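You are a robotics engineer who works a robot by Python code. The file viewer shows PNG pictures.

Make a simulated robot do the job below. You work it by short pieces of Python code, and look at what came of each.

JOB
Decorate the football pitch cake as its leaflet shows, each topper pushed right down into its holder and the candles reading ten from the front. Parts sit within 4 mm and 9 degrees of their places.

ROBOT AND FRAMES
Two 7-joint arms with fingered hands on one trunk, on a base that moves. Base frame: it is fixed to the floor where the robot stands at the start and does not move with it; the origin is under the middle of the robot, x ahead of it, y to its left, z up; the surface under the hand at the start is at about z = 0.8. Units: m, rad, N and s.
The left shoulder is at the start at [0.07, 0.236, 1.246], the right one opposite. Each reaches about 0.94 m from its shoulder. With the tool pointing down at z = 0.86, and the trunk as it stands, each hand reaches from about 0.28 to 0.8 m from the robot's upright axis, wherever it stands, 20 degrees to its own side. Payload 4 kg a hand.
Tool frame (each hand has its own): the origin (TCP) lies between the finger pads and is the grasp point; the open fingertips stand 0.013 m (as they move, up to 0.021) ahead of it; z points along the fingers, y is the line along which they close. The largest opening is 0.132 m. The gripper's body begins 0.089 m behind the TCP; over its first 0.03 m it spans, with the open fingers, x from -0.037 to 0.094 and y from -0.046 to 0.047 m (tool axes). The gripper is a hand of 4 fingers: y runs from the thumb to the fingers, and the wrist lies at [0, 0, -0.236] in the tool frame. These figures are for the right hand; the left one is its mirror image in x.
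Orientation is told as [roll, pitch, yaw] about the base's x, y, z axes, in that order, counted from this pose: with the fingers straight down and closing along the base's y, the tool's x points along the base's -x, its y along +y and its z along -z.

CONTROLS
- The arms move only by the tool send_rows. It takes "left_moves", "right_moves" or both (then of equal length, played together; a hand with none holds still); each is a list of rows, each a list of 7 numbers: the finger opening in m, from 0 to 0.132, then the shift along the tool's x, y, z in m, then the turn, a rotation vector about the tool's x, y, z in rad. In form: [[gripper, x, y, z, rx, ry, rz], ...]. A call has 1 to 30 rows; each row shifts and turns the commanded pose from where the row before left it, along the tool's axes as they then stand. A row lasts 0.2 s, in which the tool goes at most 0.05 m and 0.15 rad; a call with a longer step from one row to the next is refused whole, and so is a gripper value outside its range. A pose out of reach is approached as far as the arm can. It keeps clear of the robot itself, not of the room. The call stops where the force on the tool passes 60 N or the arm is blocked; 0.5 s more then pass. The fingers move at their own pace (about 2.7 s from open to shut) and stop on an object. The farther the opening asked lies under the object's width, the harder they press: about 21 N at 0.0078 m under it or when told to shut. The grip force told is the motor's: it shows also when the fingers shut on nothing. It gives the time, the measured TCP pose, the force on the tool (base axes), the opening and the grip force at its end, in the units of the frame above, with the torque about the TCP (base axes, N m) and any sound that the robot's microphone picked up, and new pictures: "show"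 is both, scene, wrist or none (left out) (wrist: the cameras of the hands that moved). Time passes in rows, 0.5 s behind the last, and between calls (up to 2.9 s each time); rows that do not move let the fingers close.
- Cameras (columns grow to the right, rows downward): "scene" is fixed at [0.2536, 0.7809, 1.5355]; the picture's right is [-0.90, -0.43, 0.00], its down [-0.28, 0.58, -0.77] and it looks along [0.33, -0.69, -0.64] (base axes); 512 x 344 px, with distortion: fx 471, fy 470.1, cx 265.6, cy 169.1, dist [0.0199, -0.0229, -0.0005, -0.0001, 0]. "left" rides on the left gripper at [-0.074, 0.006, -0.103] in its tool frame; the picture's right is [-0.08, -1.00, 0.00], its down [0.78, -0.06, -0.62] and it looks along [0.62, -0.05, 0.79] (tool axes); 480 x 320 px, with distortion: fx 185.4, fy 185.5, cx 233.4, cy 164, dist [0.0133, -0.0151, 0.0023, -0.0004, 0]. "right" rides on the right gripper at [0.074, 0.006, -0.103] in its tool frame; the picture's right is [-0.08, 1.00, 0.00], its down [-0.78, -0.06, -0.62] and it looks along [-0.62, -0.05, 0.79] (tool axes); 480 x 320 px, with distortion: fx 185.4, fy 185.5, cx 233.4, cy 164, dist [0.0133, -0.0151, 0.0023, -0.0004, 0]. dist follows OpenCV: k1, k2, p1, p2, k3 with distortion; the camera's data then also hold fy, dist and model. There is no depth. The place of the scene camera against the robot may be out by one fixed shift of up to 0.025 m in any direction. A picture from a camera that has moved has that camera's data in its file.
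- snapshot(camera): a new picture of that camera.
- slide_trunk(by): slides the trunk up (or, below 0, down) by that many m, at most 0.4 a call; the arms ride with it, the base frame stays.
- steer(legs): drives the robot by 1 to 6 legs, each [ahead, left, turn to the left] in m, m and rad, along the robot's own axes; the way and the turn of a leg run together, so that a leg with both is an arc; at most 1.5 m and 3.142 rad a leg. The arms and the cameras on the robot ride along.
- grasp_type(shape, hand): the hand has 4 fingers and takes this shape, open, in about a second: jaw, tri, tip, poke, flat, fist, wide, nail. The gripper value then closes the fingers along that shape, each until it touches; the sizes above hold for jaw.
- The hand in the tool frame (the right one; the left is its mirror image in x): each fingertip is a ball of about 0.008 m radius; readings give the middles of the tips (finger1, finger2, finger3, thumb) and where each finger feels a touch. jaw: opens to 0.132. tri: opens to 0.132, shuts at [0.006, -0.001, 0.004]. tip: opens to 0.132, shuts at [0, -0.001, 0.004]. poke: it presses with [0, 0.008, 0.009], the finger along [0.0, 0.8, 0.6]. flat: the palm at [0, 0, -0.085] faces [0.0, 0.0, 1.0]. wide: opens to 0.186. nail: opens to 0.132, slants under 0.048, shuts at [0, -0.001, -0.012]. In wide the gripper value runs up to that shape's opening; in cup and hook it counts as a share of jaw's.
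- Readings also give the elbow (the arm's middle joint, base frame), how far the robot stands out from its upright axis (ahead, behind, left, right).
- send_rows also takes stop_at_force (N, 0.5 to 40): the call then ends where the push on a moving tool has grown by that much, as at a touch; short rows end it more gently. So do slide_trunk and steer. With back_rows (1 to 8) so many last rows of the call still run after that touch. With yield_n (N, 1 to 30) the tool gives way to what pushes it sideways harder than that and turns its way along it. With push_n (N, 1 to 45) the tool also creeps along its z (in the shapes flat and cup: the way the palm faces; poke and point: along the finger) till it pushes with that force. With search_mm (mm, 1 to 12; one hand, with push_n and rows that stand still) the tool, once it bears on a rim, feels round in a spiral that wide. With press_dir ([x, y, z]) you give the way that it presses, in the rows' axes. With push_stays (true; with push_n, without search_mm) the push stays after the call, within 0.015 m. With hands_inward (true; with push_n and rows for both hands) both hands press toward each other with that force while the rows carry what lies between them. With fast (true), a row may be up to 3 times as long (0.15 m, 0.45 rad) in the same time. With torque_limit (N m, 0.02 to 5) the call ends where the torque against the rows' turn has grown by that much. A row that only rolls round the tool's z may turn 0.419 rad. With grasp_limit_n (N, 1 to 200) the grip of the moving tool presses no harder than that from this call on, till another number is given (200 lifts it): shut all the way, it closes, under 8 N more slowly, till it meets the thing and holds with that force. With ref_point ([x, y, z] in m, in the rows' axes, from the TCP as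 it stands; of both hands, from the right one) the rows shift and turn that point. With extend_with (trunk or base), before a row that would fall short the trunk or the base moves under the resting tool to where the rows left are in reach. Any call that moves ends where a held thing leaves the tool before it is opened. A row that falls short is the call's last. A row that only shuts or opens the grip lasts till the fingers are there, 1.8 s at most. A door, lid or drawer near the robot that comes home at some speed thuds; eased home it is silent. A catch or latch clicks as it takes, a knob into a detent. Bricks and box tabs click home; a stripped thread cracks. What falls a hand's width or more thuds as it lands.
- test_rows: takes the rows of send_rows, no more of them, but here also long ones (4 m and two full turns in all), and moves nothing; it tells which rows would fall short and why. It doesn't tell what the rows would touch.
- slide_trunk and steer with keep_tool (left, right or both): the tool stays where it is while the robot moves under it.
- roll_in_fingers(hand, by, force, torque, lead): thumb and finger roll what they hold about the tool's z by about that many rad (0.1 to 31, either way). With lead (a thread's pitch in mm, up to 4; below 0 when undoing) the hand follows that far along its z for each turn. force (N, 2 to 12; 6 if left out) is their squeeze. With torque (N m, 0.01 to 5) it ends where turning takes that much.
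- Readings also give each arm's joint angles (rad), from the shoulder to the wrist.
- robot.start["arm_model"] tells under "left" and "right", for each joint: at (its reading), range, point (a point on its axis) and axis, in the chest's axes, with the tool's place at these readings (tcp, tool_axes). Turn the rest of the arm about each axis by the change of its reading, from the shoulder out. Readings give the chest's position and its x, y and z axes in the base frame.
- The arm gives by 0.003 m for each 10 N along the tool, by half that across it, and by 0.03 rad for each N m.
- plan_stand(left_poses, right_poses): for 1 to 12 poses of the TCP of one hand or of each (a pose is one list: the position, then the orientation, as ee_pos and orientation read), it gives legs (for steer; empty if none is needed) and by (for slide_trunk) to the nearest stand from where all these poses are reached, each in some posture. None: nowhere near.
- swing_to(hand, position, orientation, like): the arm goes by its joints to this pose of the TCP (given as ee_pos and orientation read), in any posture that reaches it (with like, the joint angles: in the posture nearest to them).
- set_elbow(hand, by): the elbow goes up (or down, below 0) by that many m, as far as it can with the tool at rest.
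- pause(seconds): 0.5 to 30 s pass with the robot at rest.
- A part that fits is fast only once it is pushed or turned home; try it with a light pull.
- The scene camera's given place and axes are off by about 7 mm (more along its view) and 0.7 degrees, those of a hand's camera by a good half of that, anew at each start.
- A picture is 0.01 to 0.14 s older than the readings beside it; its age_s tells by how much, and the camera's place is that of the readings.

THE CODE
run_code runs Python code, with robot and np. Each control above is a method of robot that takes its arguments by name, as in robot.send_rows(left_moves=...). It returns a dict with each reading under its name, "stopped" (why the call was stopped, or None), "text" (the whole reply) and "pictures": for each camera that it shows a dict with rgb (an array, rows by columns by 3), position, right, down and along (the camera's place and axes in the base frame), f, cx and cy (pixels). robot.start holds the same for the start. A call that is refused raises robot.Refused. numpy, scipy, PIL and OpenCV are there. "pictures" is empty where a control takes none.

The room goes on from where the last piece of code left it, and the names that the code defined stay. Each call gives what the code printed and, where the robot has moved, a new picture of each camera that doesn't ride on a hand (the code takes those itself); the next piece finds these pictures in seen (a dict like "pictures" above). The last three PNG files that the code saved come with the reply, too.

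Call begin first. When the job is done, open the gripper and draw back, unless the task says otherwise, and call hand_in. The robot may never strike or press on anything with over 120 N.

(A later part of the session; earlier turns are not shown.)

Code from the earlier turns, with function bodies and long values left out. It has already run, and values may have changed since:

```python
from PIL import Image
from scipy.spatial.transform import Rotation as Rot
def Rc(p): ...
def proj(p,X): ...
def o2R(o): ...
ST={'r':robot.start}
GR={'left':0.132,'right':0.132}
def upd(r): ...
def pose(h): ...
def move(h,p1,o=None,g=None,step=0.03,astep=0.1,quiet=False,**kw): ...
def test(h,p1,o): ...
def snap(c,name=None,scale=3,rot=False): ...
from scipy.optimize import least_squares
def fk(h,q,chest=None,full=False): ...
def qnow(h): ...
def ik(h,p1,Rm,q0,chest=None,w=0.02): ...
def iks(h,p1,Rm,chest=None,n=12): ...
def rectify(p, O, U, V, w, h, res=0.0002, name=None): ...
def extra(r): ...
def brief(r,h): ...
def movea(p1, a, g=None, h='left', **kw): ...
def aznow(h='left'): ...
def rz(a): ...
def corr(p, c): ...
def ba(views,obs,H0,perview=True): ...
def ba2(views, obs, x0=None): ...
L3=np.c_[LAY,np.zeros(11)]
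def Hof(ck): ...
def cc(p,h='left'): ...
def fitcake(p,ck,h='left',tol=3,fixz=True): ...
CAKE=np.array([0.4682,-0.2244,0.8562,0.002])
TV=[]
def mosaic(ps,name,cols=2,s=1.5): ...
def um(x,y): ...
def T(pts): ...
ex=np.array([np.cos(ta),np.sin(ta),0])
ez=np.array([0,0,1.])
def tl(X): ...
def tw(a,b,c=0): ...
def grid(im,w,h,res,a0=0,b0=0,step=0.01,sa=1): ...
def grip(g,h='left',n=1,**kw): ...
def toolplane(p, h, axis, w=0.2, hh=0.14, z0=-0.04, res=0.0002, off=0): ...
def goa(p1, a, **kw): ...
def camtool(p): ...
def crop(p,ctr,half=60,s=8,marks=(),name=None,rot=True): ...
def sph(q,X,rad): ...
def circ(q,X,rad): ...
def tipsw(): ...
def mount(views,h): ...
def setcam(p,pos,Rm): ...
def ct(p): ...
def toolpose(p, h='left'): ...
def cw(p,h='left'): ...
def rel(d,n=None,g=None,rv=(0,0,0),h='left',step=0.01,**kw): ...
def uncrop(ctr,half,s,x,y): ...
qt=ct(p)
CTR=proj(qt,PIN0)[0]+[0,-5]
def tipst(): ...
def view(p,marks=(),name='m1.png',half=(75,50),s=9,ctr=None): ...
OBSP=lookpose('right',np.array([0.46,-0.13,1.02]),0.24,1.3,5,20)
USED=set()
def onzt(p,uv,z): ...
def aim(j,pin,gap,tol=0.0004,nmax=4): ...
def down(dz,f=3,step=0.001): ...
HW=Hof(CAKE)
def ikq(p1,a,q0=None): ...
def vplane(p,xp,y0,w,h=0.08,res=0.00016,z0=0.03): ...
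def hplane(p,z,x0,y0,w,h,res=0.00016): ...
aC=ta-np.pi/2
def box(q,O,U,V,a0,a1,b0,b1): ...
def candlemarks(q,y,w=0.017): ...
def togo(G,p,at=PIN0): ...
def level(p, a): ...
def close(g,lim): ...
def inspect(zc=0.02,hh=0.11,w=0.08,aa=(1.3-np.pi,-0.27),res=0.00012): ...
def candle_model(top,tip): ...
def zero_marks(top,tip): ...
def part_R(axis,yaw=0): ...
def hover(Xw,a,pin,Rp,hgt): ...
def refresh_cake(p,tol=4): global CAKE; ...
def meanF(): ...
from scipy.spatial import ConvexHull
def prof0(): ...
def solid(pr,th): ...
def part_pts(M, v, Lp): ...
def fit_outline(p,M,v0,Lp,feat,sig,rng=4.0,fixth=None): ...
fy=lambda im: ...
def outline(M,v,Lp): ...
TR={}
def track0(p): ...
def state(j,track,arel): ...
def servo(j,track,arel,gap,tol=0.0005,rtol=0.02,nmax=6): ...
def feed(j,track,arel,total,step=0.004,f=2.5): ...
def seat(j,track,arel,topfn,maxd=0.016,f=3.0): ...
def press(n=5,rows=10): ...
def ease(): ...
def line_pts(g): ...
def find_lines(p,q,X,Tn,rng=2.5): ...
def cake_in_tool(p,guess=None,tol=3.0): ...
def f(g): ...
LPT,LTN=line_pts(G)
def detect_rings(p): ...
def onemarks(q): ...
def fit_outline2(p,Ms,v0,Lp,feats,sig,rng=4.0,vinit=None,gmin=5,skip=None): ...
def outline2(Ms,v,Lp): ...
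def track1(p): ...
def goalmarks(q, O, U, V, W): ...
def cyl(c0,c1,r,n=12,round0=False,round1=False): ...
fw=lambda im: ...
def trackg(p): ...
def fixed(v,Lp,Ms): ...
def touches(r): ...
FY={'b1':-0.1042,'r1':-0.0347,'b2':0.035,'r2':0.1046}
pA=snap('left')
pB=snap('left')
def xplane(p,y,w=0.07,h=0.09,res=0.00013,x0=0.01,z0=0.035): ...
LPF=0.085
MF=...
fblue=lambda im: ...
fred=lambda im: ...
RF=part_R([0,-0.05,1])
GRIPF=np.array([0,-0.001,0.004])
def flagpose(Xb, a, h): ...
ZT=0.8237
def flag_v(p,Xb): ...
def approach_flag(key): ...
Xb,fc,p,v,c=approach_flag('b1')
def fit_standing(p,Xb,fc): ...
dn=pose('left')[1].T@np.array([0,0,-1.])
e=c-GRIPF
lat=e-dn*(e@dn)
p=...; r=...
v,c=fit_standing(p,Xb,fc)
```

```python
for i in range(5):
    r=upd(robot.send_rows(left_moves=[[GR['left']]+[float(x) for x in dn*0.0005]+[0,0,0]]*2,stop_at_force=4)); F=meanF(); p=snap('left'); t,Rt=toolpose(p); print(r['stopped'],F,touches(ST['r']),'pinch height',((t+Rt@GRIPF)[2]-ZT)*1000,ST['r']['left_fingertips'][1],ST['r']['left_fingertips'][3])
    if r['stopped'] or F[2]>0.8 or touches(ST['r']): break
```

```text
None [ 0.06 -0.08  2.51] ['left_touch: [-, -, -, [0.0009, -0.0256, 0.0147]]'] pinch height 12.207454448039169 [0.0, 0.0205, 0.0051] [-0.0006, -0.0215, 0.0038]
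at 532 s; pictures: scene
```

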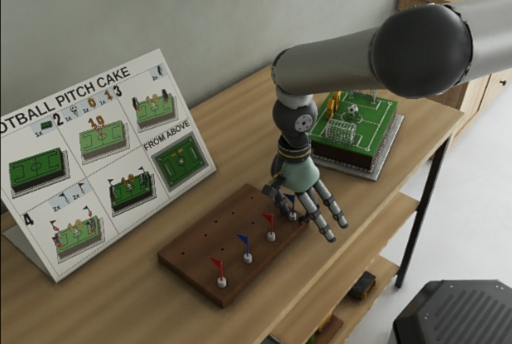

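```python
r=rel(-dn*0.003,n=2)
RF=part_R([0,-0.022,1])
p=snap('left'); t,Rt=toolpose(p); rv=Rot.from_matrix(Rt.T@o2R([0,0,aC+np.pi])@RF.T).as_rotvec(); print(rv)
r=rel([0,0,0],rv=rv,n=3)
def centre_flag(Xb,fc,n=3):
    for i in range(n):
        p=snap('left'); v,c=fit_standing(p,Xb,fc); dn=toolpose(p)[1].T@np.array([0,0,-1.]); e=c-GRIPF; lat=e-dn*(e@dn); print('  lat',np.round(lat*1000,2))
        if np.linalg.norm(lat)<0.0006 or i==n-1: break
        upd(robot.send_rows(left_moves=[[GR['left']]+[float(x) for x in lat*0.45]+[0,0,0]]*2,stop_at_force=3))
    return p,v,dn
def touch_tray(dn,nmax=10):
    for i in range(nmax):
        r=upd(robot.send_rows(left_moves=[[GR['left']]+[float(x) for x in dn*0.0004]+[0,0,0]]*2,stop_at_force=4)); F=meanF(); p=snap('left'); t,Rt=toolpose(p); print(r['stopped'],F,touches(ST['r']),'pinch height %.1f'%(((t+Rt@GRIPF)[2]-ZT)*1000))
        if r['stopped'] or F[2]>0.9 or touches(ST['r']): break
    for i in range(3):
        upd(robot.send_rows(left_moves=[[GR['left']]+[float(x) for x in -dn*0.0004]+[0,0,0]]*2)); F=meanF(); p=snap('left'); t,Rt=toolpose(p); print('up',F,touches(ST['r']),'pinch height %.1f'%(((t+Rt@GRIPF)[2]-ZT)*1000))
        if not touches(ST['r']): break
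r=grip(0.021,n=3)
p,v,dn=centre_flag(Xb,fc)
touch_tray(dn)
p=snap('left'); v,c=fit_standing(p,Xb,fc)
view(p,outline2([MF[0],MF[2],MF[3]],v,LPF),'m1.png',(75,65),8,CTR+[0,25]);
```

```text
left t 535.2 pos [0.4785 0.1408 0.8424] ori [ 0.052 -0.004  1.329] F [-0.1, -0.1, 1.8] gap 0.0251 gf 0.1 stop None []
[0.0298 0.0032 0.0023]
left t 538.5 pos [0.4785 0.1407 0.8441] ori [0.024 0.003 1.321] F [0.6, -0.6, 0.6] gap 0.0247 gf 0.0 stop None []
shift from prior [ 0.9 -1.5 -0.   0.5 -0.8 96.1] grip point [ 0.8 -1.8  9.2] yaw 0.089 171 0.32
  lat [ 0.81 -0.66 -0.02]
shift from prior [ 0.9  0.5 -0.   0.5  1.3 86.2] grip point [-0.1 -0.4  7.7] yaw 0.079 181 0.3
  lat [-0.06  0.68  0.02]
shift from prior [ 1.3 -0.6 -0.   1.1  0.1 93.2] grip point [ 0.1 -1.3  8.2] yaw 0.087 177 0.33
  lat [ 0.08 -0.2  -0.  ]
None [-0.25 -0.03  0.02] [] pinch height 14.1
None [ 0.06 -0.51 -0.22] [] pinch height 14.2
None [-0.16 -0.06  0.02] [] pinch height 12.6
None [-0.22 -0.21  0.13] [] pinch height 11.3
None [0.13 0.84 2.07] ['left_touch: [-, -, -, [-0.0002, -0.0236, 0.0151]]'] pinch height 11.4
up [-0.02  0.21  0.67] ['left_touch: [-, -, -, [-0.0003, -0.0232, 0.0151]]'] pinch height 12.2
up [-0.29 -0.05  0.1 ] [] pinch height 12.0
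shift from prior [ 0.3 -1.4 -0.   0.4 -0.8 90.1] grip point [-0.9 -0.9  5.5] yaw 0.083 180 0.35
at 552 s; pictures: scene, m1.png
```

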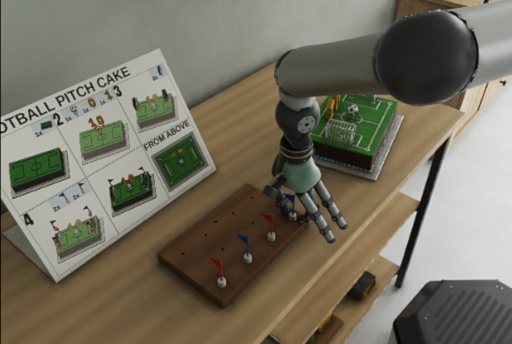

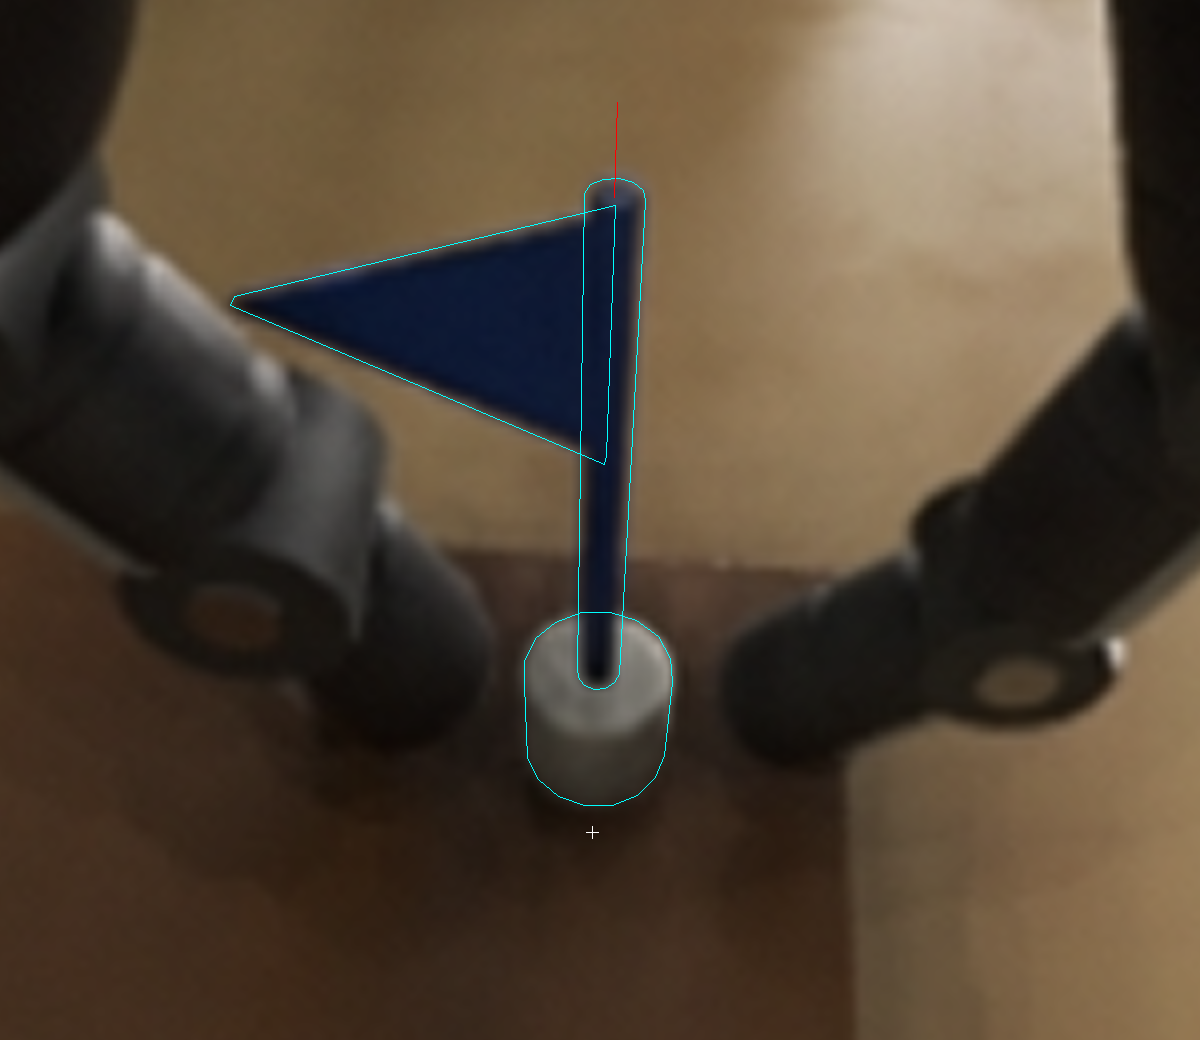

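```python
r=rel([-0.0006,0,0],n=1,stop_at_force=3)
r=close(0.005,5); r=close(0.005,9)
pc1=snap('left'); v1,c=fit_standing(pc1,Xb,fc)
r=rel(-dn*0.009,n=5)
r=rel(-dn*0.025,n=5); print(touches(r))
pc2=snap('left')
SIGF=np.array([0.003,0.004,0.0001,0.003,0.004,0.1])
VF=v1.copy()
def trackf(p):
    v,E,e,b=fit_outline2(p,MF,VF,LPF,[fw,fw,fc,fc],SIGF,rng=3.5,vinit=TR.get('vf')); TR['vf']=v.copy(); TR['raw']=v.copy(); v[5]-=0.02; X,tip,Rp=part_pts(MF[0],v,LPF); TR['v']=v; TR['marks']=outline2(MF,TR['raw'],LPF); TR['q']=(len(E),round(e,2),round(b,2))
    return tip,Rp
TR['vf']=None; tip,Rp=trackf(pc2); print(v1*1000,TR['raw']*1000,TR['q'])
Image.fromarray(np.hstack([view(pc1,outline2(MF,v1,LPF),None,(45,65),8,CTR+[10,20]),view(pc2,TR['marks'],None,(45,65),8,CTR+[10,20])])).save('m1.png')
```

```text
left t 552.2 pos [0.4785 0.1402 0.8405] ori [0.024 0.003 1.321] F [-0.5, -0.1, -0.8] gap 0.0225 gf 0.0 stop None []
['left_ee_pos: [0.4785, 0.1402, 0.8405]', 'left_orientation: [0.024, 0.003, 1.321]', 'left_ft_force: [-0.8, -0.7, -0.4]', 'left_mean force: [-0.04, -0.34, 0.36]', 'left_wrist_torque: [0.01, 0.02, 0.01]', 'left_finger_gap: 0.0116', 'left_grip_force: 5.1', 'left_shape: tip', 'left_fingertips: [[-0.0233, 0.09, -0.002], [0.0003, 0.0115, 0.0044], [0.0232, 0.0867, 0.0005], [-0.0001, -0.0157, 0.003]]', 'left_touch: [-, [-0.0003, 0.0063, 0.0053], -, [0.0007, -0.0086, 0.0031]]'] []
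['left_ee_pos: [0.4785, 0.1402, 0.8405]', 'left_orientation: [0.024, 0.003, 1.321]', 'left_ft_force: [-0.3, -0.6, -0.1]', 'left_mean force: [-0.53, -0.14, -0.47]', 'left_wrist_torque: [-0.01, 0.0, -0.05]', 'left_finger_gap: 0.0101', 'left_grip_force: 8.8', 'left_shape: tip', 'left_fingertips: [[-0.023, 0.079, 0.0032], [0.0002, 0.0114, 0.0054], [0.0232, 0.0774, 0.0042], [-0.0001, -0.0157, 0.003]]', 'left_touch: [-, [0.0, 0.0064, 0.0051], -, [0.0001, -0.0064, 0.0032]]'] []
shift from prior [  1.1  -0.1  -0.    0.8  -1.1 117. ] grip point [-0.1 -1.   5.7] yaw 0.110 172 0.36
left t 556.9 pos [0.4789 0.1411 0.8483] ori [0.024 0.003 1.321] F [-0.8, 0.4, -0.2] gap 0.0096 gf 9.1 stop None []
left t 560.5 pos [0.4792 0.1386 0.876 ] ori [0.024 0.003 1.321] F [1.0, 0.2, 0.4] gap 0.0096 gf 8.9 stop None []
['left_touch: [-, [0.0006, 0.006, 0.0048], -, [0.0003, -0.007, 0.0025]]']
[  0.1856   1.0397 -50.777   -0.3084  -2.0618 110.3316] [  0.0476   1.8362 -50.8676  -0.8004  -2.3917 115.8053] (176, np.float64(0.43), np.float64(-0.44))
at 560 s; pictures: scene, m1.png
```

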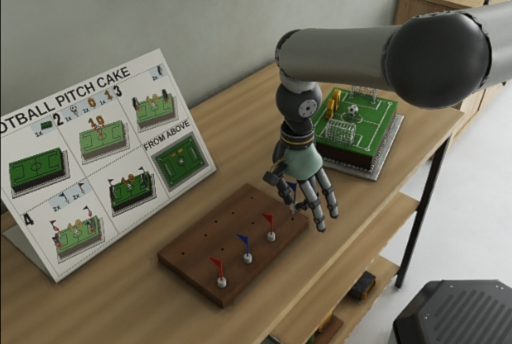

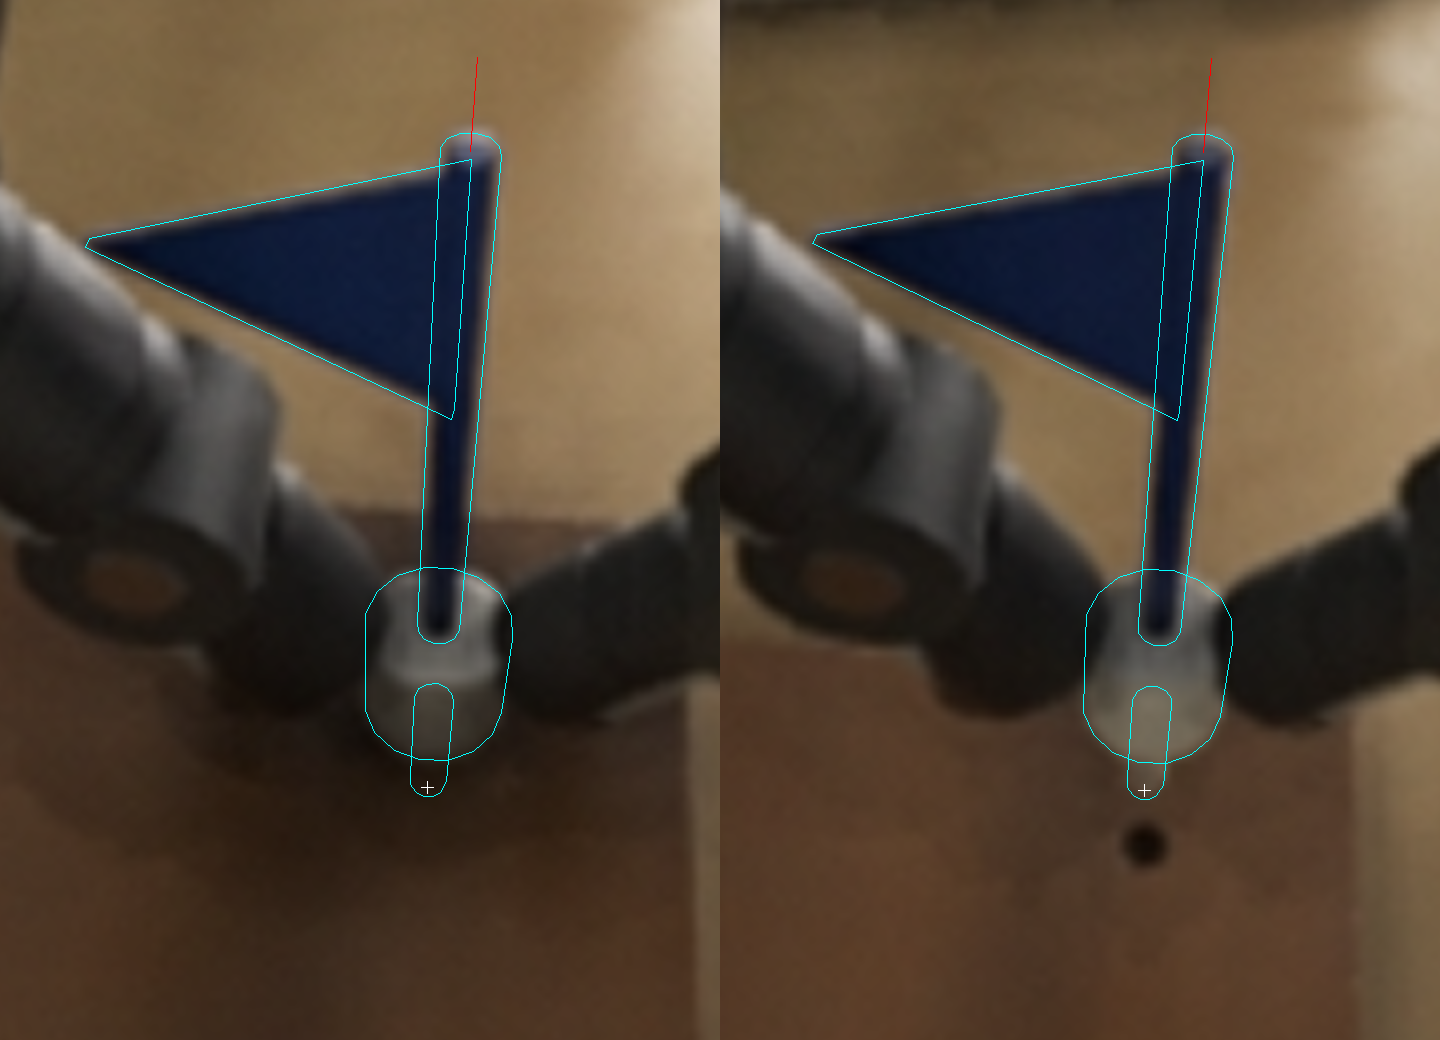

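```python
r=rel(-dn*0.10,step=0.02)
print(test('right',*OBSP)[:120])
INS=inspect(-0.01,0.11,0.08)
for o in INS:
    tip,Rp=trackf(o[2]); print(TR['raw']*1000,TR['q'])
```

```text
left t 562.1 pos [0.4778 0.1406 0.9746] ori [0.024 0.001 1.321] F [0.2, 0.6, 0.2] gap 0.0096 gf 8.9 stop None []
every row is in reach
right fingertips at the last pose, as now bent (base frame): [[0.363, -0.228, 1.04], [0.365, -0.21
[  0.0019   1.7635 -50.8098  -1.0807  -2.5352 127.5631] (177, np.float64(0.43), np.float64(-0.51))
[ -0.1337   1.9513 -50.8119  -0.85    -2.4322 124.5885] (171, np.float64(0.4), np.float64(-0.46))
at 572 s; pictures: scene, m1.png
```

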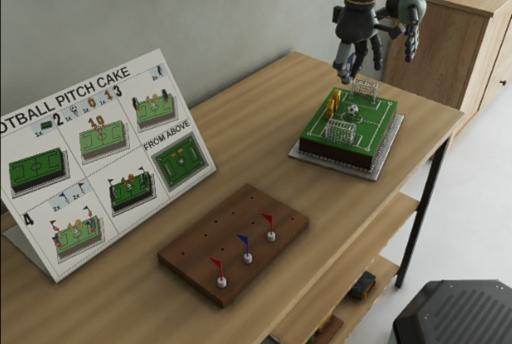

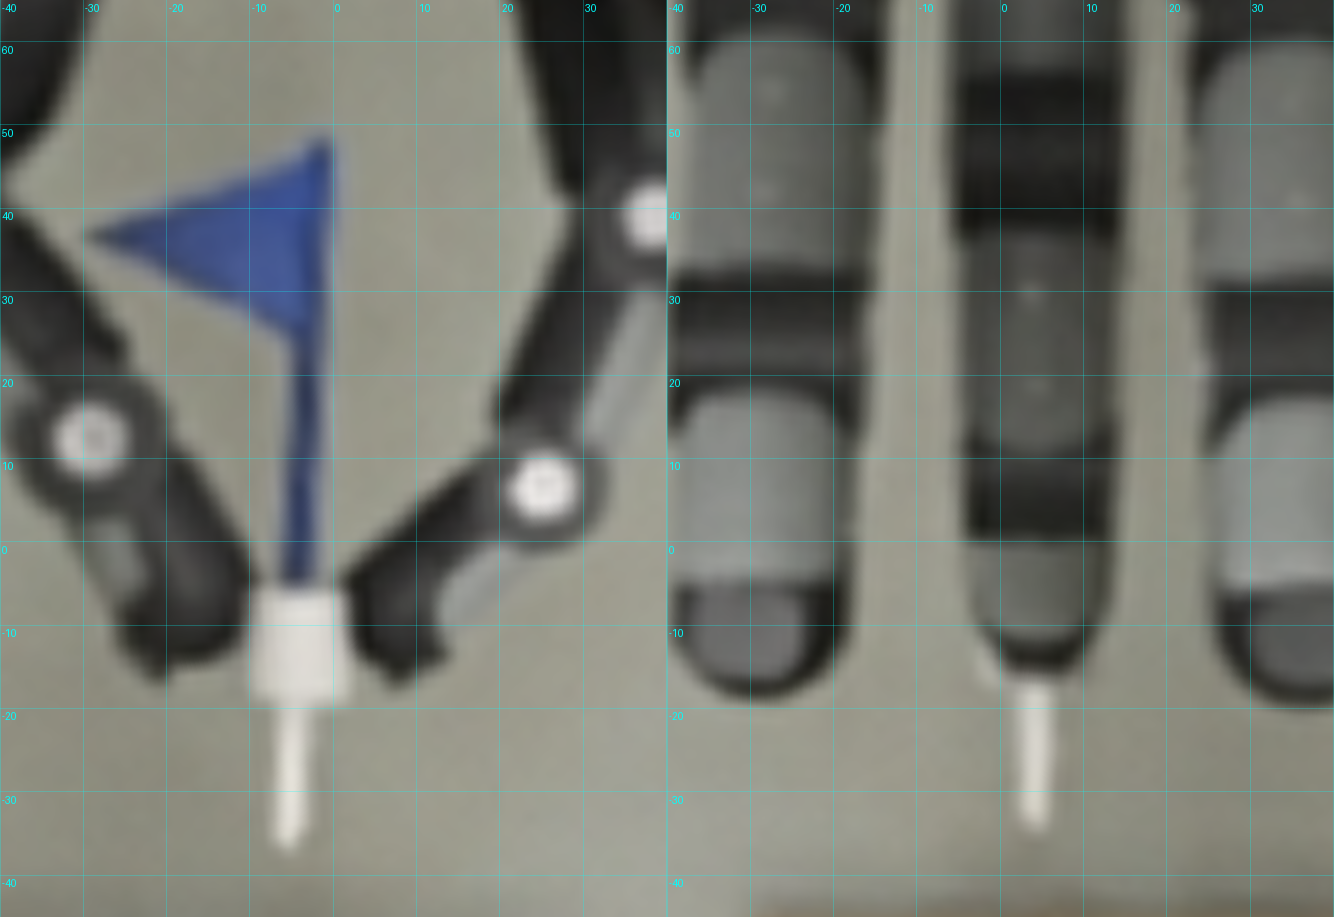

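```python
PARK=(np.array([0.30,-0.62,1.09]),OBSP[1]); move('right',*PARK,quiet=True)
def trackf(p):
    v,E,e,b=fit_outline2(p,MF,VF,LPF,[fw,fw,fc,fc],SIGF,rng=3.0,vinit=TR.get('vf')); TR['vf']=v.copy(); TR['raw']=v.copy(); v[5]-=0.015; X,tip,Rp=part_pts(MF[0],v,LPF); TR['v']=v; TR['marks']=outline2(MF,TR['raw'],LPF); TR['q']=(len(E),round(e,2),round(b,2))
    ax=Rp[:,2].copy(); TR['base']=v[:3]+ax*0.06
    ax[1]=ax[1]+np.clip(-0.025-ax[1],-0.025,0.025)
    return tip,part_R(ax,v[5])
tip,Rp=trackf(INS[1][2])
j=10; arel=0.0
r=goa([HW[j][0],HW[j][1]+0.03,1.02],CAKE[3]+arel); 
r=hover(HW[j],CAKE[3]+arel,tip,Rp,0.06); print(qnow('left'))
p,s=state(j,trackf,arel); print(TR['raw']*1000,TR['q'])
view(p,TR['marks']+[(circ(qt,TR['hole'],0.0055),'magenta')],'m1.png',(90,75),7,CTR+[0,10]);
```

```text
left t 579.5 pos [ 0.5431 -0.3376  0.9477] ori [ 0.028  0.01  -3.031] F [0.3, -0.7, -0.1] gap 0.0095 gf 9.1 stop None []
[ 1.74   0.138 -2.061  1.204 -1.154  0.311  1.546]
holes [8, 10] lines 97 rms 0.15 dv [-1.2 -0.6 -1.5]  tip [-0.9 -2.5 34. ] height 56.4 lateral [-2.18 -0.72] rot err [0.    0.001 0.001]
[ -0.105    1.9889 -50.8419  -0.9207  -2.4658 125.2759] (171, np.float64(0.4), np.float64(-0.5))
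at 580 s; pictures: scene, m1.png
```

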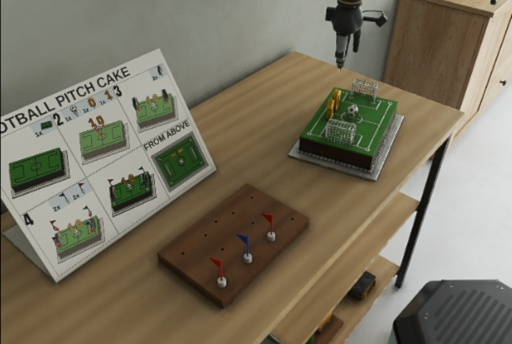

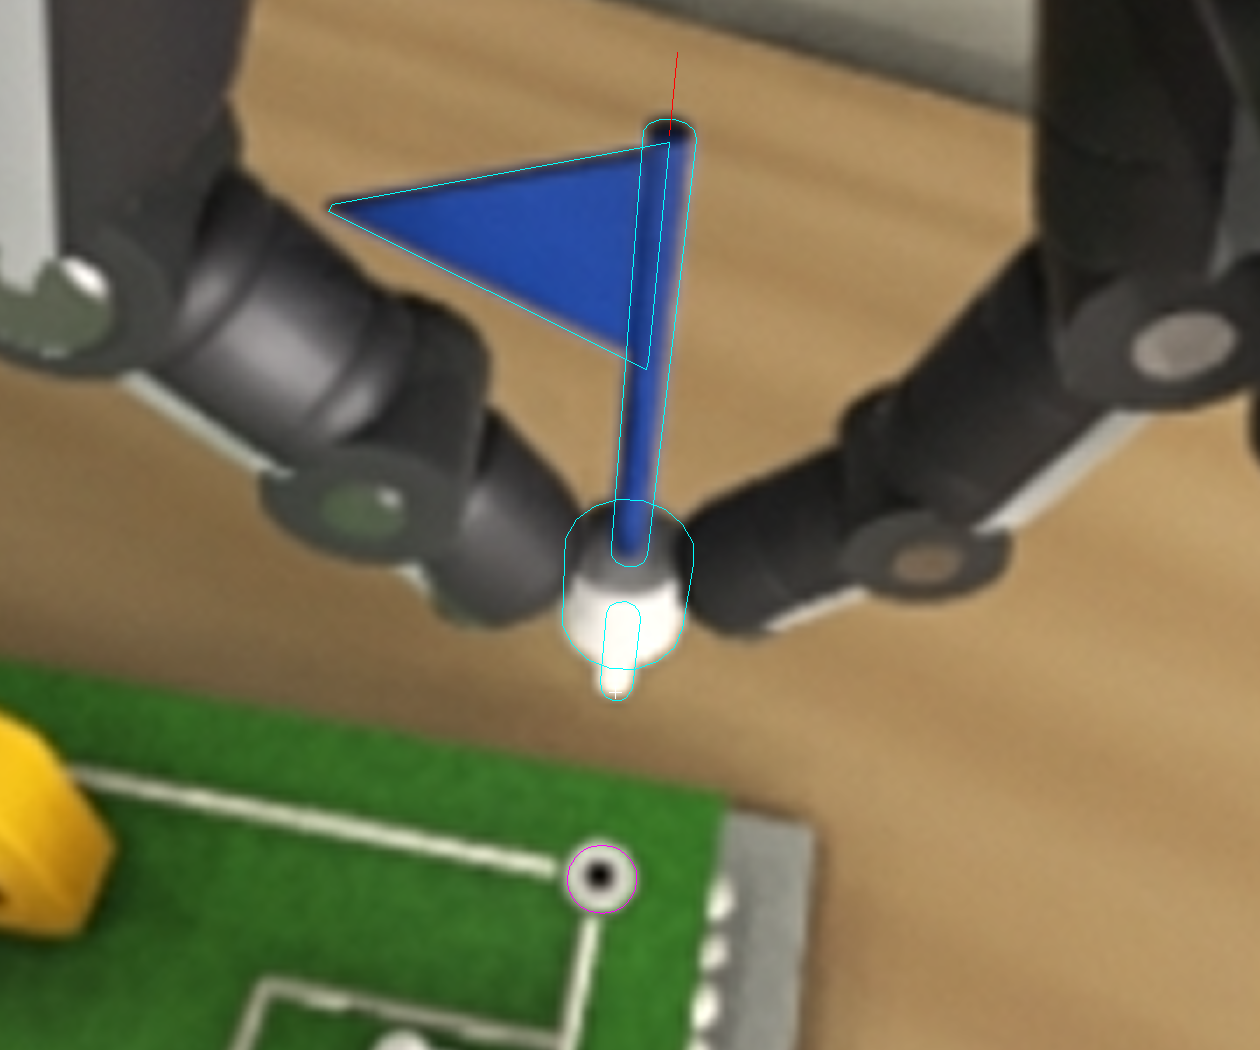

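```python
p,ok=servo(j,trackf,arel,0.012); print(ok)
vfix=TR['v'].copy()
p,ok=servo(j,trackf,arel,0.004); print(ok)
im0=view(p,TR['marks'],None,(40,40),9,CTR+[0,-5])
def frozen():
    tip,Rp=trackf(plast); v=TR['v'].copy(); b=TR['base'].copy(); mk=TR['marks']
    def tr(p): TR['v']=v; TR['base']=b; TR['marks']=mk; return tip,Rp
    return tr
plast=p; trf=frozen()
if ok: p=feed(j,trf,arel,0.012)
Image.fromarray(np.hstack([im0,view(p,TR['marks'],None,(40,40),9,CTR+[0,-5])])).save('m1.png')
```

```text
holes [8, 10] lines 97 rms 0.15 dv [-1.2 -0.6 -1.5]  tip [-0.9 -2.5 34. ] height 56.4 lateral [-2.2  -0.68] rot err [-0.001  0.001  0.001]
holes [8, 10] lines 84 rms 0.17 dv [-0.6  0.6 -2. ]  tip [-0.9 -2.5 34. ] height 12.1 lateral [-1.07  0.94] rot err [ 0.001 -0.002 -0.006]
holes [8, 10] lines 87 rms 0.18 dv [-1.2  0.1 -0.9]  tip [-0.9 -2.5 34. ] height 12.6 lateral [-0.25  1.32] rot err [ 0.001 -0.    -0.003]
holes [8, 10] lines 84 rms 0.19 dv [-0.8  0.1 -0.8]  tip [-0.8 -2.5 34. ] height 12.1 lateral [-0.11  0.13] rot err [ 0.002 -0.001 -0.001]
True
holes [8, 10] lines 84 rms 0.19 dv [-0.8  0.1 -0.8]  tip [-0.9 -2.5 34. ] height 12.0 lateral [-0.11  0.13] rot err [ 0.002 -0.    -0.002]
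holes [8, 10] lines 85 rms 0.21 dv [-0.9  0.7 -0.4]  tip [-0.7 -2.2 34.1] height 4.8 lateral [-0.29 -1.34] rot err [ 0.004 -0.003 -0.006]
holes [8] lines 83 rms 0.20 dv [-0.4  0.6 -1.1]  tip [-0.8 -2.4 34. ] height 4.7 lateral [-0.78  0.6 ] rot err [ 0.003 -0.003 -0.004]
holes [8, 10] lines 85 rms 0.20 dv [-0.8  0.8 -0.3]  tip [-0.8 -2.2 34.1] height 5.0 lateral [-0.34 -0.41] rot err [0.004 0.001 0.   ]
holes [8] lines 83 rms 0.25 dv [-0.7  0.7 -2.5]  tip [-0.9 -1.9 34.1] height 0.1 lateral [1.82 1.27] rot err [ 0.003  0.007 -0.001]
holes [8, 10] lines 83 rms 0.30 dv [-0.5  0.4 -0.4]  tip [-1.3 -2.  34.1] height 7.1 lateral [-0.12 -0.84] rot err [0.004 0.014 0.004]
False
at 590 s; pictures: scene, m1.png
```

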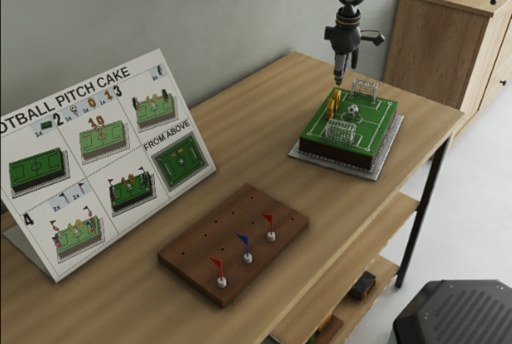

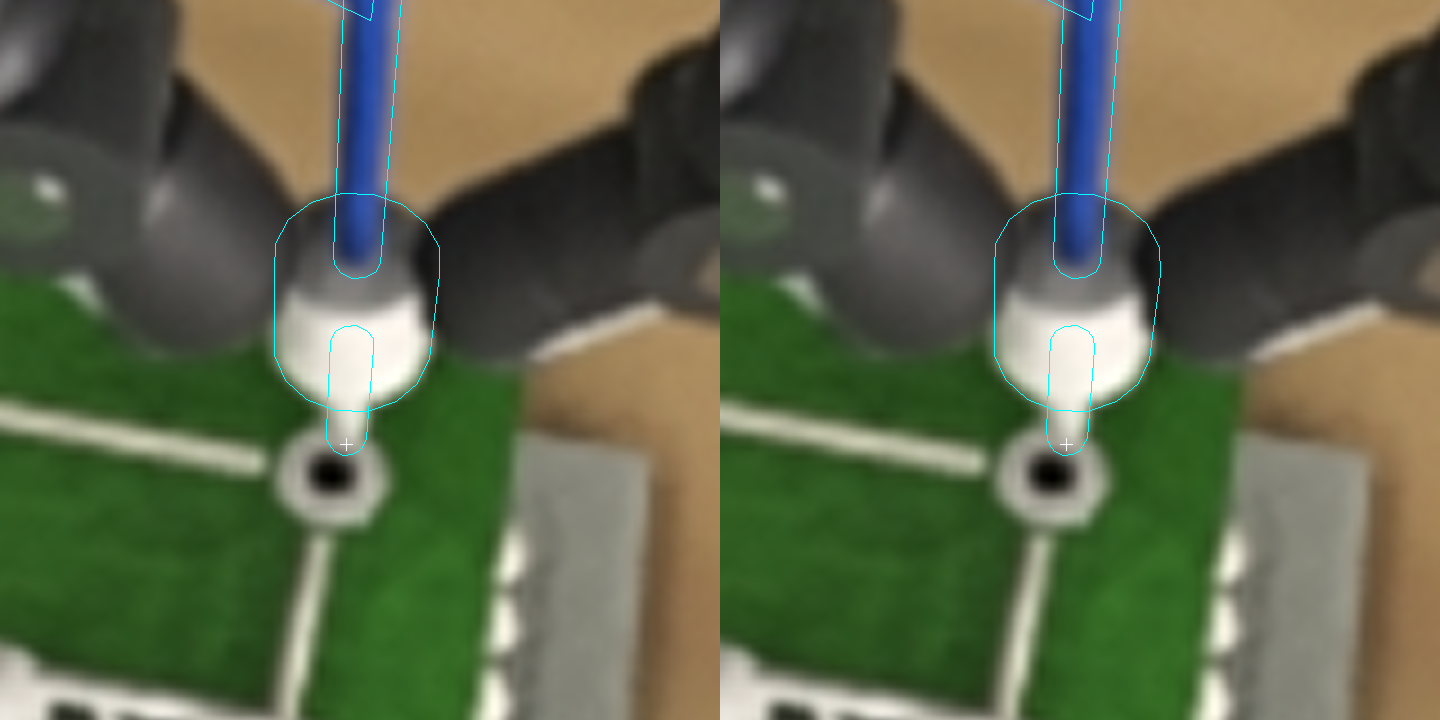

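```python
def boxpts(x0,x1,y0,y1,h): return np.array([[x,y,z] for x in(x0,x1) for y in(y0,y1) for z in(0,h)])
OCC=[boxpts(-0.034,0.034,0.092,0.122,0.047),boxpts(-0.034,0.034,-0.122,-0.092,0.047),boxpts(0.045,0.059,0.010,0.042,0.053),boxpts(0.045,0.059,-0.042,-0.006,0.053),boxpts(-0.012,0.012,-0.012,0.012,0.037)]
def visible(uv,Wf,mg=3):
    ok=np.ones(len(uv),bool)
    for B in OCC:
        X=Wf(B)
        if (((X-qt['position'])@Rc(qt))[:,2]<0.02).any(): continue
        c=(X-qt['position'])@Rc(qt); u=c[:,:2]/c[:,2:]*qt['f']+[qt['cx'],qt['cy']]
        h=ConvexHull(u); ok&=~((uv@h.equations[:,:2].T+h.equations[:,2])<mg).all(1)
    return ok
def cake_in_tool(p,guess=None,tol=3.0,dbg=False):
    t,Rt=toolpose(p); ck=CAKE if guess is None else guess
    R_=Rt.T@rz(ck[3]); o_=Rt.T@(ck[:3]-t); d=detect_rings(p)
    def Rv(v): return Rot.from_rotvec(v[3:]).as_matrix()@R_
    def W(v,X): return o_+v[:3]+X@Rv(v).T
    v=np.zeros(6)
    for it in range(4):
        uv=proj(qt,W(v,L3)); o=[]; vis=visible(uv,lambda X:W(v,X))
        for j in range(11):
            if len(d)==0 or j in USED or not vis[j]: continue
            e=np.linalg.norm(d-uv[j],axis=1); i=e.argmin()
            if e[i]<(tol if it==0 else 0.9): o.append((j,d[i]))
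        J=[j for j,_ in o];U=np.array([u for _,u in o]).reshape(-1,2)
        keep=np.where(visible(proj(qt,W(v,LPT)),lambda X:W(v,X)))[0]
        I,E,N=find_lines(p,qt,W(v,LPT[keep]),LTN[keep]@Rv(v).T,2.5 if it==0 else 1.5); I=keep[I]
        if len(I)+5*len(J)<15: print('few landmarks',len(I),J); return None
        def f(v): return np.r_[((proj(qt,W(v,L3[J]))-U)/0.2).ravel() if J else [],((proj(qt,W(v,LPT[I]))-E)*N).sum(1)/0.35 if len(I) else [],(W(v,L3[JT])[0]-W(v*0,L3[JT])[0])/[0.002,0.002,0.0008],v[3:5]/0.003,v[5]/0.005]
        s=least_squares(f,v,x_scale=0.001,loss='soft_l1',f_scale=2); v=s.x
    print('holes',J,'lines',len(I),'rms %.2f'%(np.std(s.fun[2*len(J):-6])*0.35),'dT',np.round((W(v,L3[JT])[0]-W(v*0,L3[JT])[0])*1000,1),end='')
    if dbg: crop(p,(240,160),(240,160),3,[(u,'red') for u in E]+[(u,'cyan') for u in U],'m2.png')
    return W(v,L3),Rv(v)
JT=[10]
o=cake_in_tool(p,dbg=True); print(o[0][10])
```

```text
holes [10] lines 76 rms 0.20 dT [-0.7  0.6 -0.3][-0.0014 -0.003   0.0413]
at 590 s; pictures: m2.png
```

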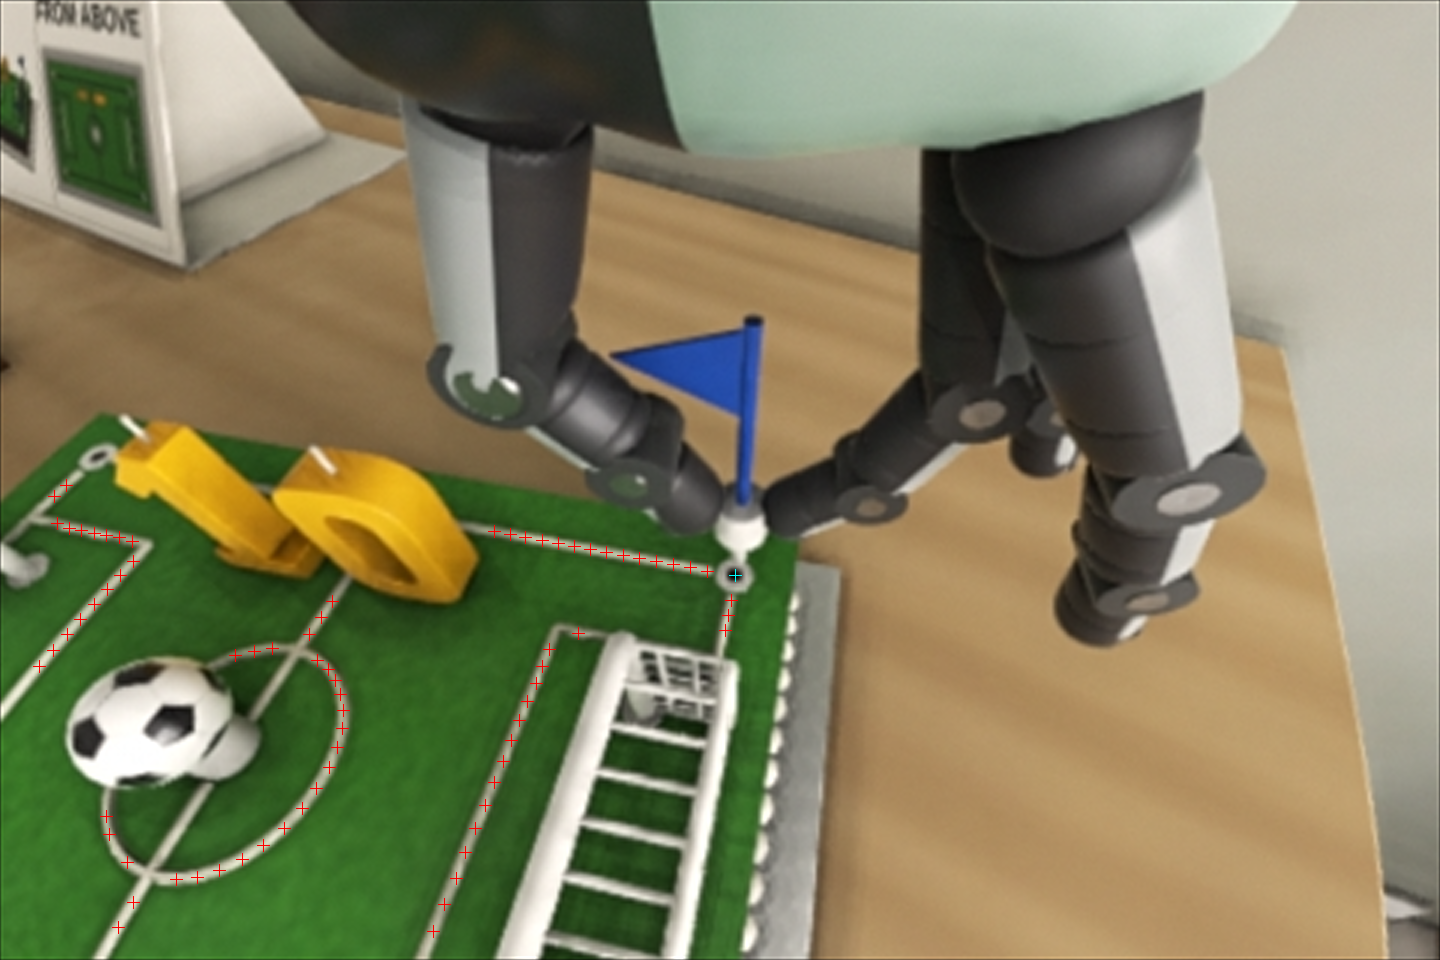

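```python
def frozen(v):
    v=np.array(v); X,tip,Rp=part_pts(MF[0],v,LPF); ax=Rp[:,2].copy(); b=v[:3]+ax*0.06; ax[1]=ax[1]+np.clip(-0.025-ax[1],-0.025,0.025); Rq=part_R(ax,v[5]); mk=outline2(MF,v,LPF)
    def tr(p): TR['v']=v; TR['base']=b; TR['marks']=mk; return tip,Rq
    return tr
trf=frozen(vfix)
p,ok=servo(j,trf,arel,0.005,tol=0.0006); print(ok)
im0=view(p,TR['marks'],None,(40,40),9,CTR+[0,-5])
if ok: p=feed(j,trf,arel,0.012)
Image.fromarray(np.hstack([im0,view(p,TR['marks'],None,(40,40),9,CTR+[0,-5])])).save('m1.png')
```

```text
holes [10] lines 77 rms 0.20 dT [-0.7  0.6 -0.3]  tip [-0.8 -2.5 34. ] height 7.3 lateral [-0.5  -0.37] rot err [ 0.003 -0.002 -0.001]
holes [10] lines 75 rms 0.19 dT [-1.9  0.5 -0.1]  tip [-0.8 -2.5 34. ] height 5.3 lateral [-0.57  0.31] rot err [ 0.002 -0.002 -0.001]
holes [10] lines 76 rms 0.19 dT [-1.3  0.9 -0.6]  tip [-0.8 -2.5 34. ] height 5.4 lateral [-0.14 -0.43] rot err [ 0.003 -0.002 -0.001]
True
holes [10] lines 76 rms 0.19 dT [-1.3  0.9 -0.6]  tip [-0.8 -2.5 34. ] height 5.4 lateral [-0.14 -0.43] rot err [ 0.003 -0.002 -0.001]
  z 0.8923 F [-0.29 -0.25  0.03] gap 0.01  []
holes [] lines 76 rms 0.16 dT [-1.   1.5 -0.1]  tip [-0.8 -2.5 34. ] height 1.7 lateral [ 0.12 -0.63] rot err [ 0.002 -0.002  0.001]
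  z 0.8884 F [ 0.06  0.07 -0.31] gap 0.01  []
holes [] lines 76 rms 0.41 dT [-0.8  0.7 -0.9]  tip [-0.8 -2.5 34. ] height -3.2 lateral [-0.1   1.08] rot err [ 0.002 -0.005 -0.001]
  z 0.8838 F [-0.18  0.64 -0.04] gap 0.0099  []
holes [] lines 69 rms 0.21 dT [-0.9  0.9 -0.4]  tip [-0.8 -2.5 34. ] height -7.0 lateral [-0.39 -0.81] rot err [ 0.002 -0.002 -0.   ]
at 596 s; pictures: scene, m1.png
```

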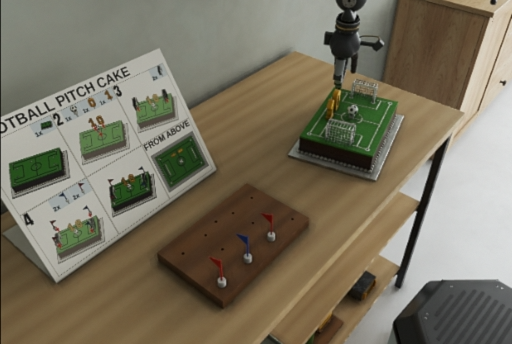

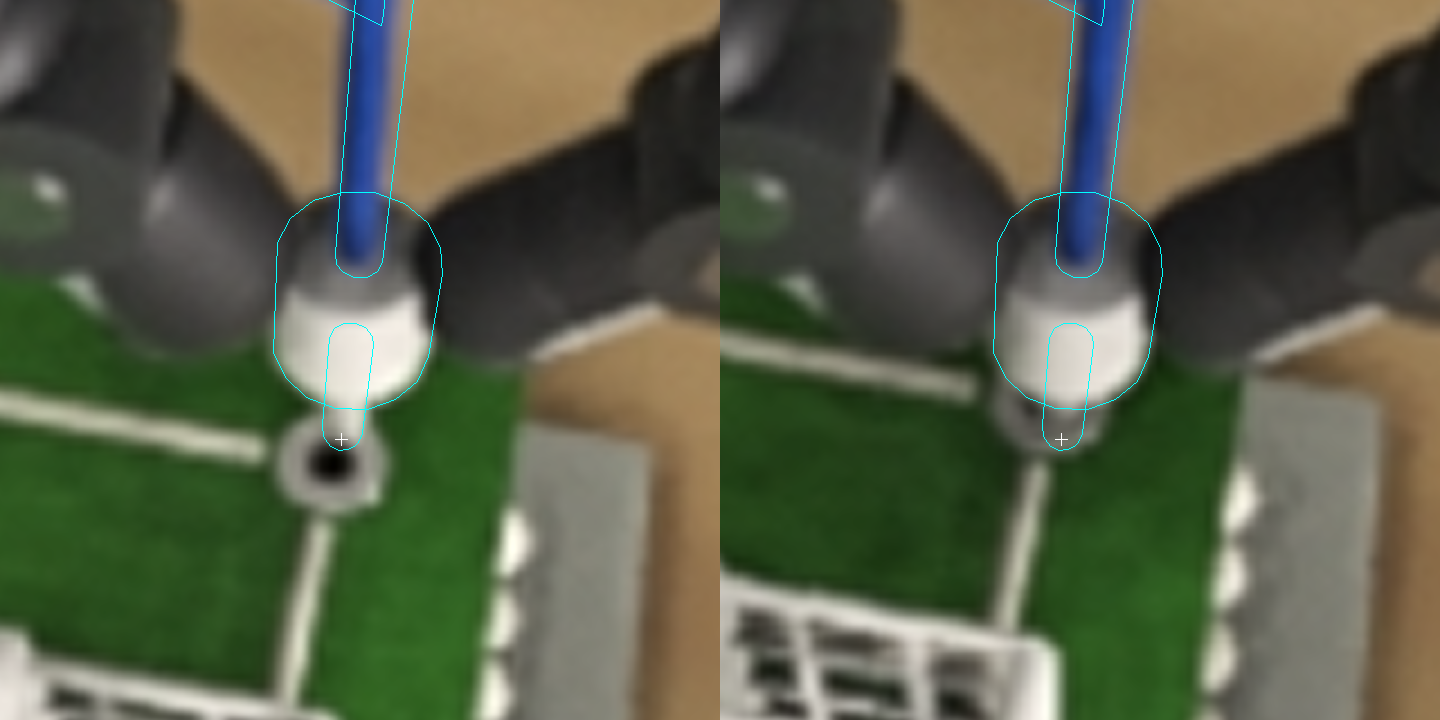

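```python
p=seat(j,trf,arel,lambda:TR['base'])
print(touches(ST['r']))
def trackf_seated(p):
    v,E,e,b=fit_outline2(p,[MF[0],MF[2],MF[3]],TR['vf'],LPF,[fw,fc,fc],np.array([0.002,0.003,0.0001,0.002,0.003,0.1]),rng=3.0); TR['raw']=v.copy(); v[5]-=0.015; X,tip,Rp=part_pts(MF[0],v,LPF); TR['v']=v; TR['marks']=outline2([MF[0],MF[2],MF[3]],TR['raw'],LPF); TR['base']=v[:3]+Rp[:,2]*0.06
    return tip,Rp
p,s=state(j,trackf_seated,arel)
view(p,TR['marks'],'m1.png',(75,65),8,CTR+[0,15]);
```

```text
holes [] lines 69 rms 0.22 dT [-0.9  0.9 -0.4]  tip [-0.8 -2.5 34. ] height -7.0 lateral [-0.39 -0.81] rot err [ 0.002 -0.002 -0.   ]
    top off [-0.34 -1.38]
  z 0.8807 F [ 0.48  0.09 -0.24] gap 0.0099  []
holes [] lines 65 rms 0.26 dT [-1.5  1.4 -0.5]  tip [-0.8 -2.5 34. ] height -9.8 lateral [0.31 0.06] rot err [ 0.003 -0.003 -0.001]
    top off [ 0.4  -0.49]
  z 0.8769 F [-0.08  0.32  0.26] gap 0.0099  []
holes [] lines 64 rms 0.50 dT [-0.6  0.3  0.2]  tip [-0.8 -2.5 34. ] height -13.2 lateral [-0.01  0.4 ] rot err [ 0.003 -0.005 -0.002]
    top off [ 0.13 -0.14]
  z 0.8735 F [-0.16  0.39  0.21] gap 0.0099  []
holes [] lines 57 rms 0.43 dT [-1.5 -0.5 -0.8]  tip [-0.8 -2.5 34. ] height -17.0 lateral [-0.25 -0.46] rot err [0.002 0.014 0.008]
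    top off [-0.61 -1.05]
  z 0.8722 F [ 0.05 -0.03  1.03] gap 0.0099  []
holes [] lines 54 rms 0.58 dT [-3.4  0.3 -1.4]  tip [-0.8 -2.5 34. ] height -19.4 lateral [-0.84  0.58] rot err [0.001 0.03  0.017]
    top off [-1.6  -0.03]
  z 0.8708 F [0.01 0.39 3.58] gap 0.01  []
holes [] lines 50 rms 0.19 dT [-0.1  0.5  0.1]  tip [-0.8 -2.5 34. ] height -19.5 lateral [0.37 0.81] rot err [0.003 0.    0.001]
    top off [0.36 0.26]
['left_touch: [-, [0.0004, 0.0059, 0.0049], -, [-0.0002, -0.008, 0.003]]']
holes [] lines 49 rms 0.20 dT [-0.1  0.5  0.1]  tip [-0.3 -1.7 34. ] height -19.5 lateral [-0.12 -0.  ] rot err [ 0.002  0.007 -0.002]
at 604 s; pictures: scene, m1.png
```

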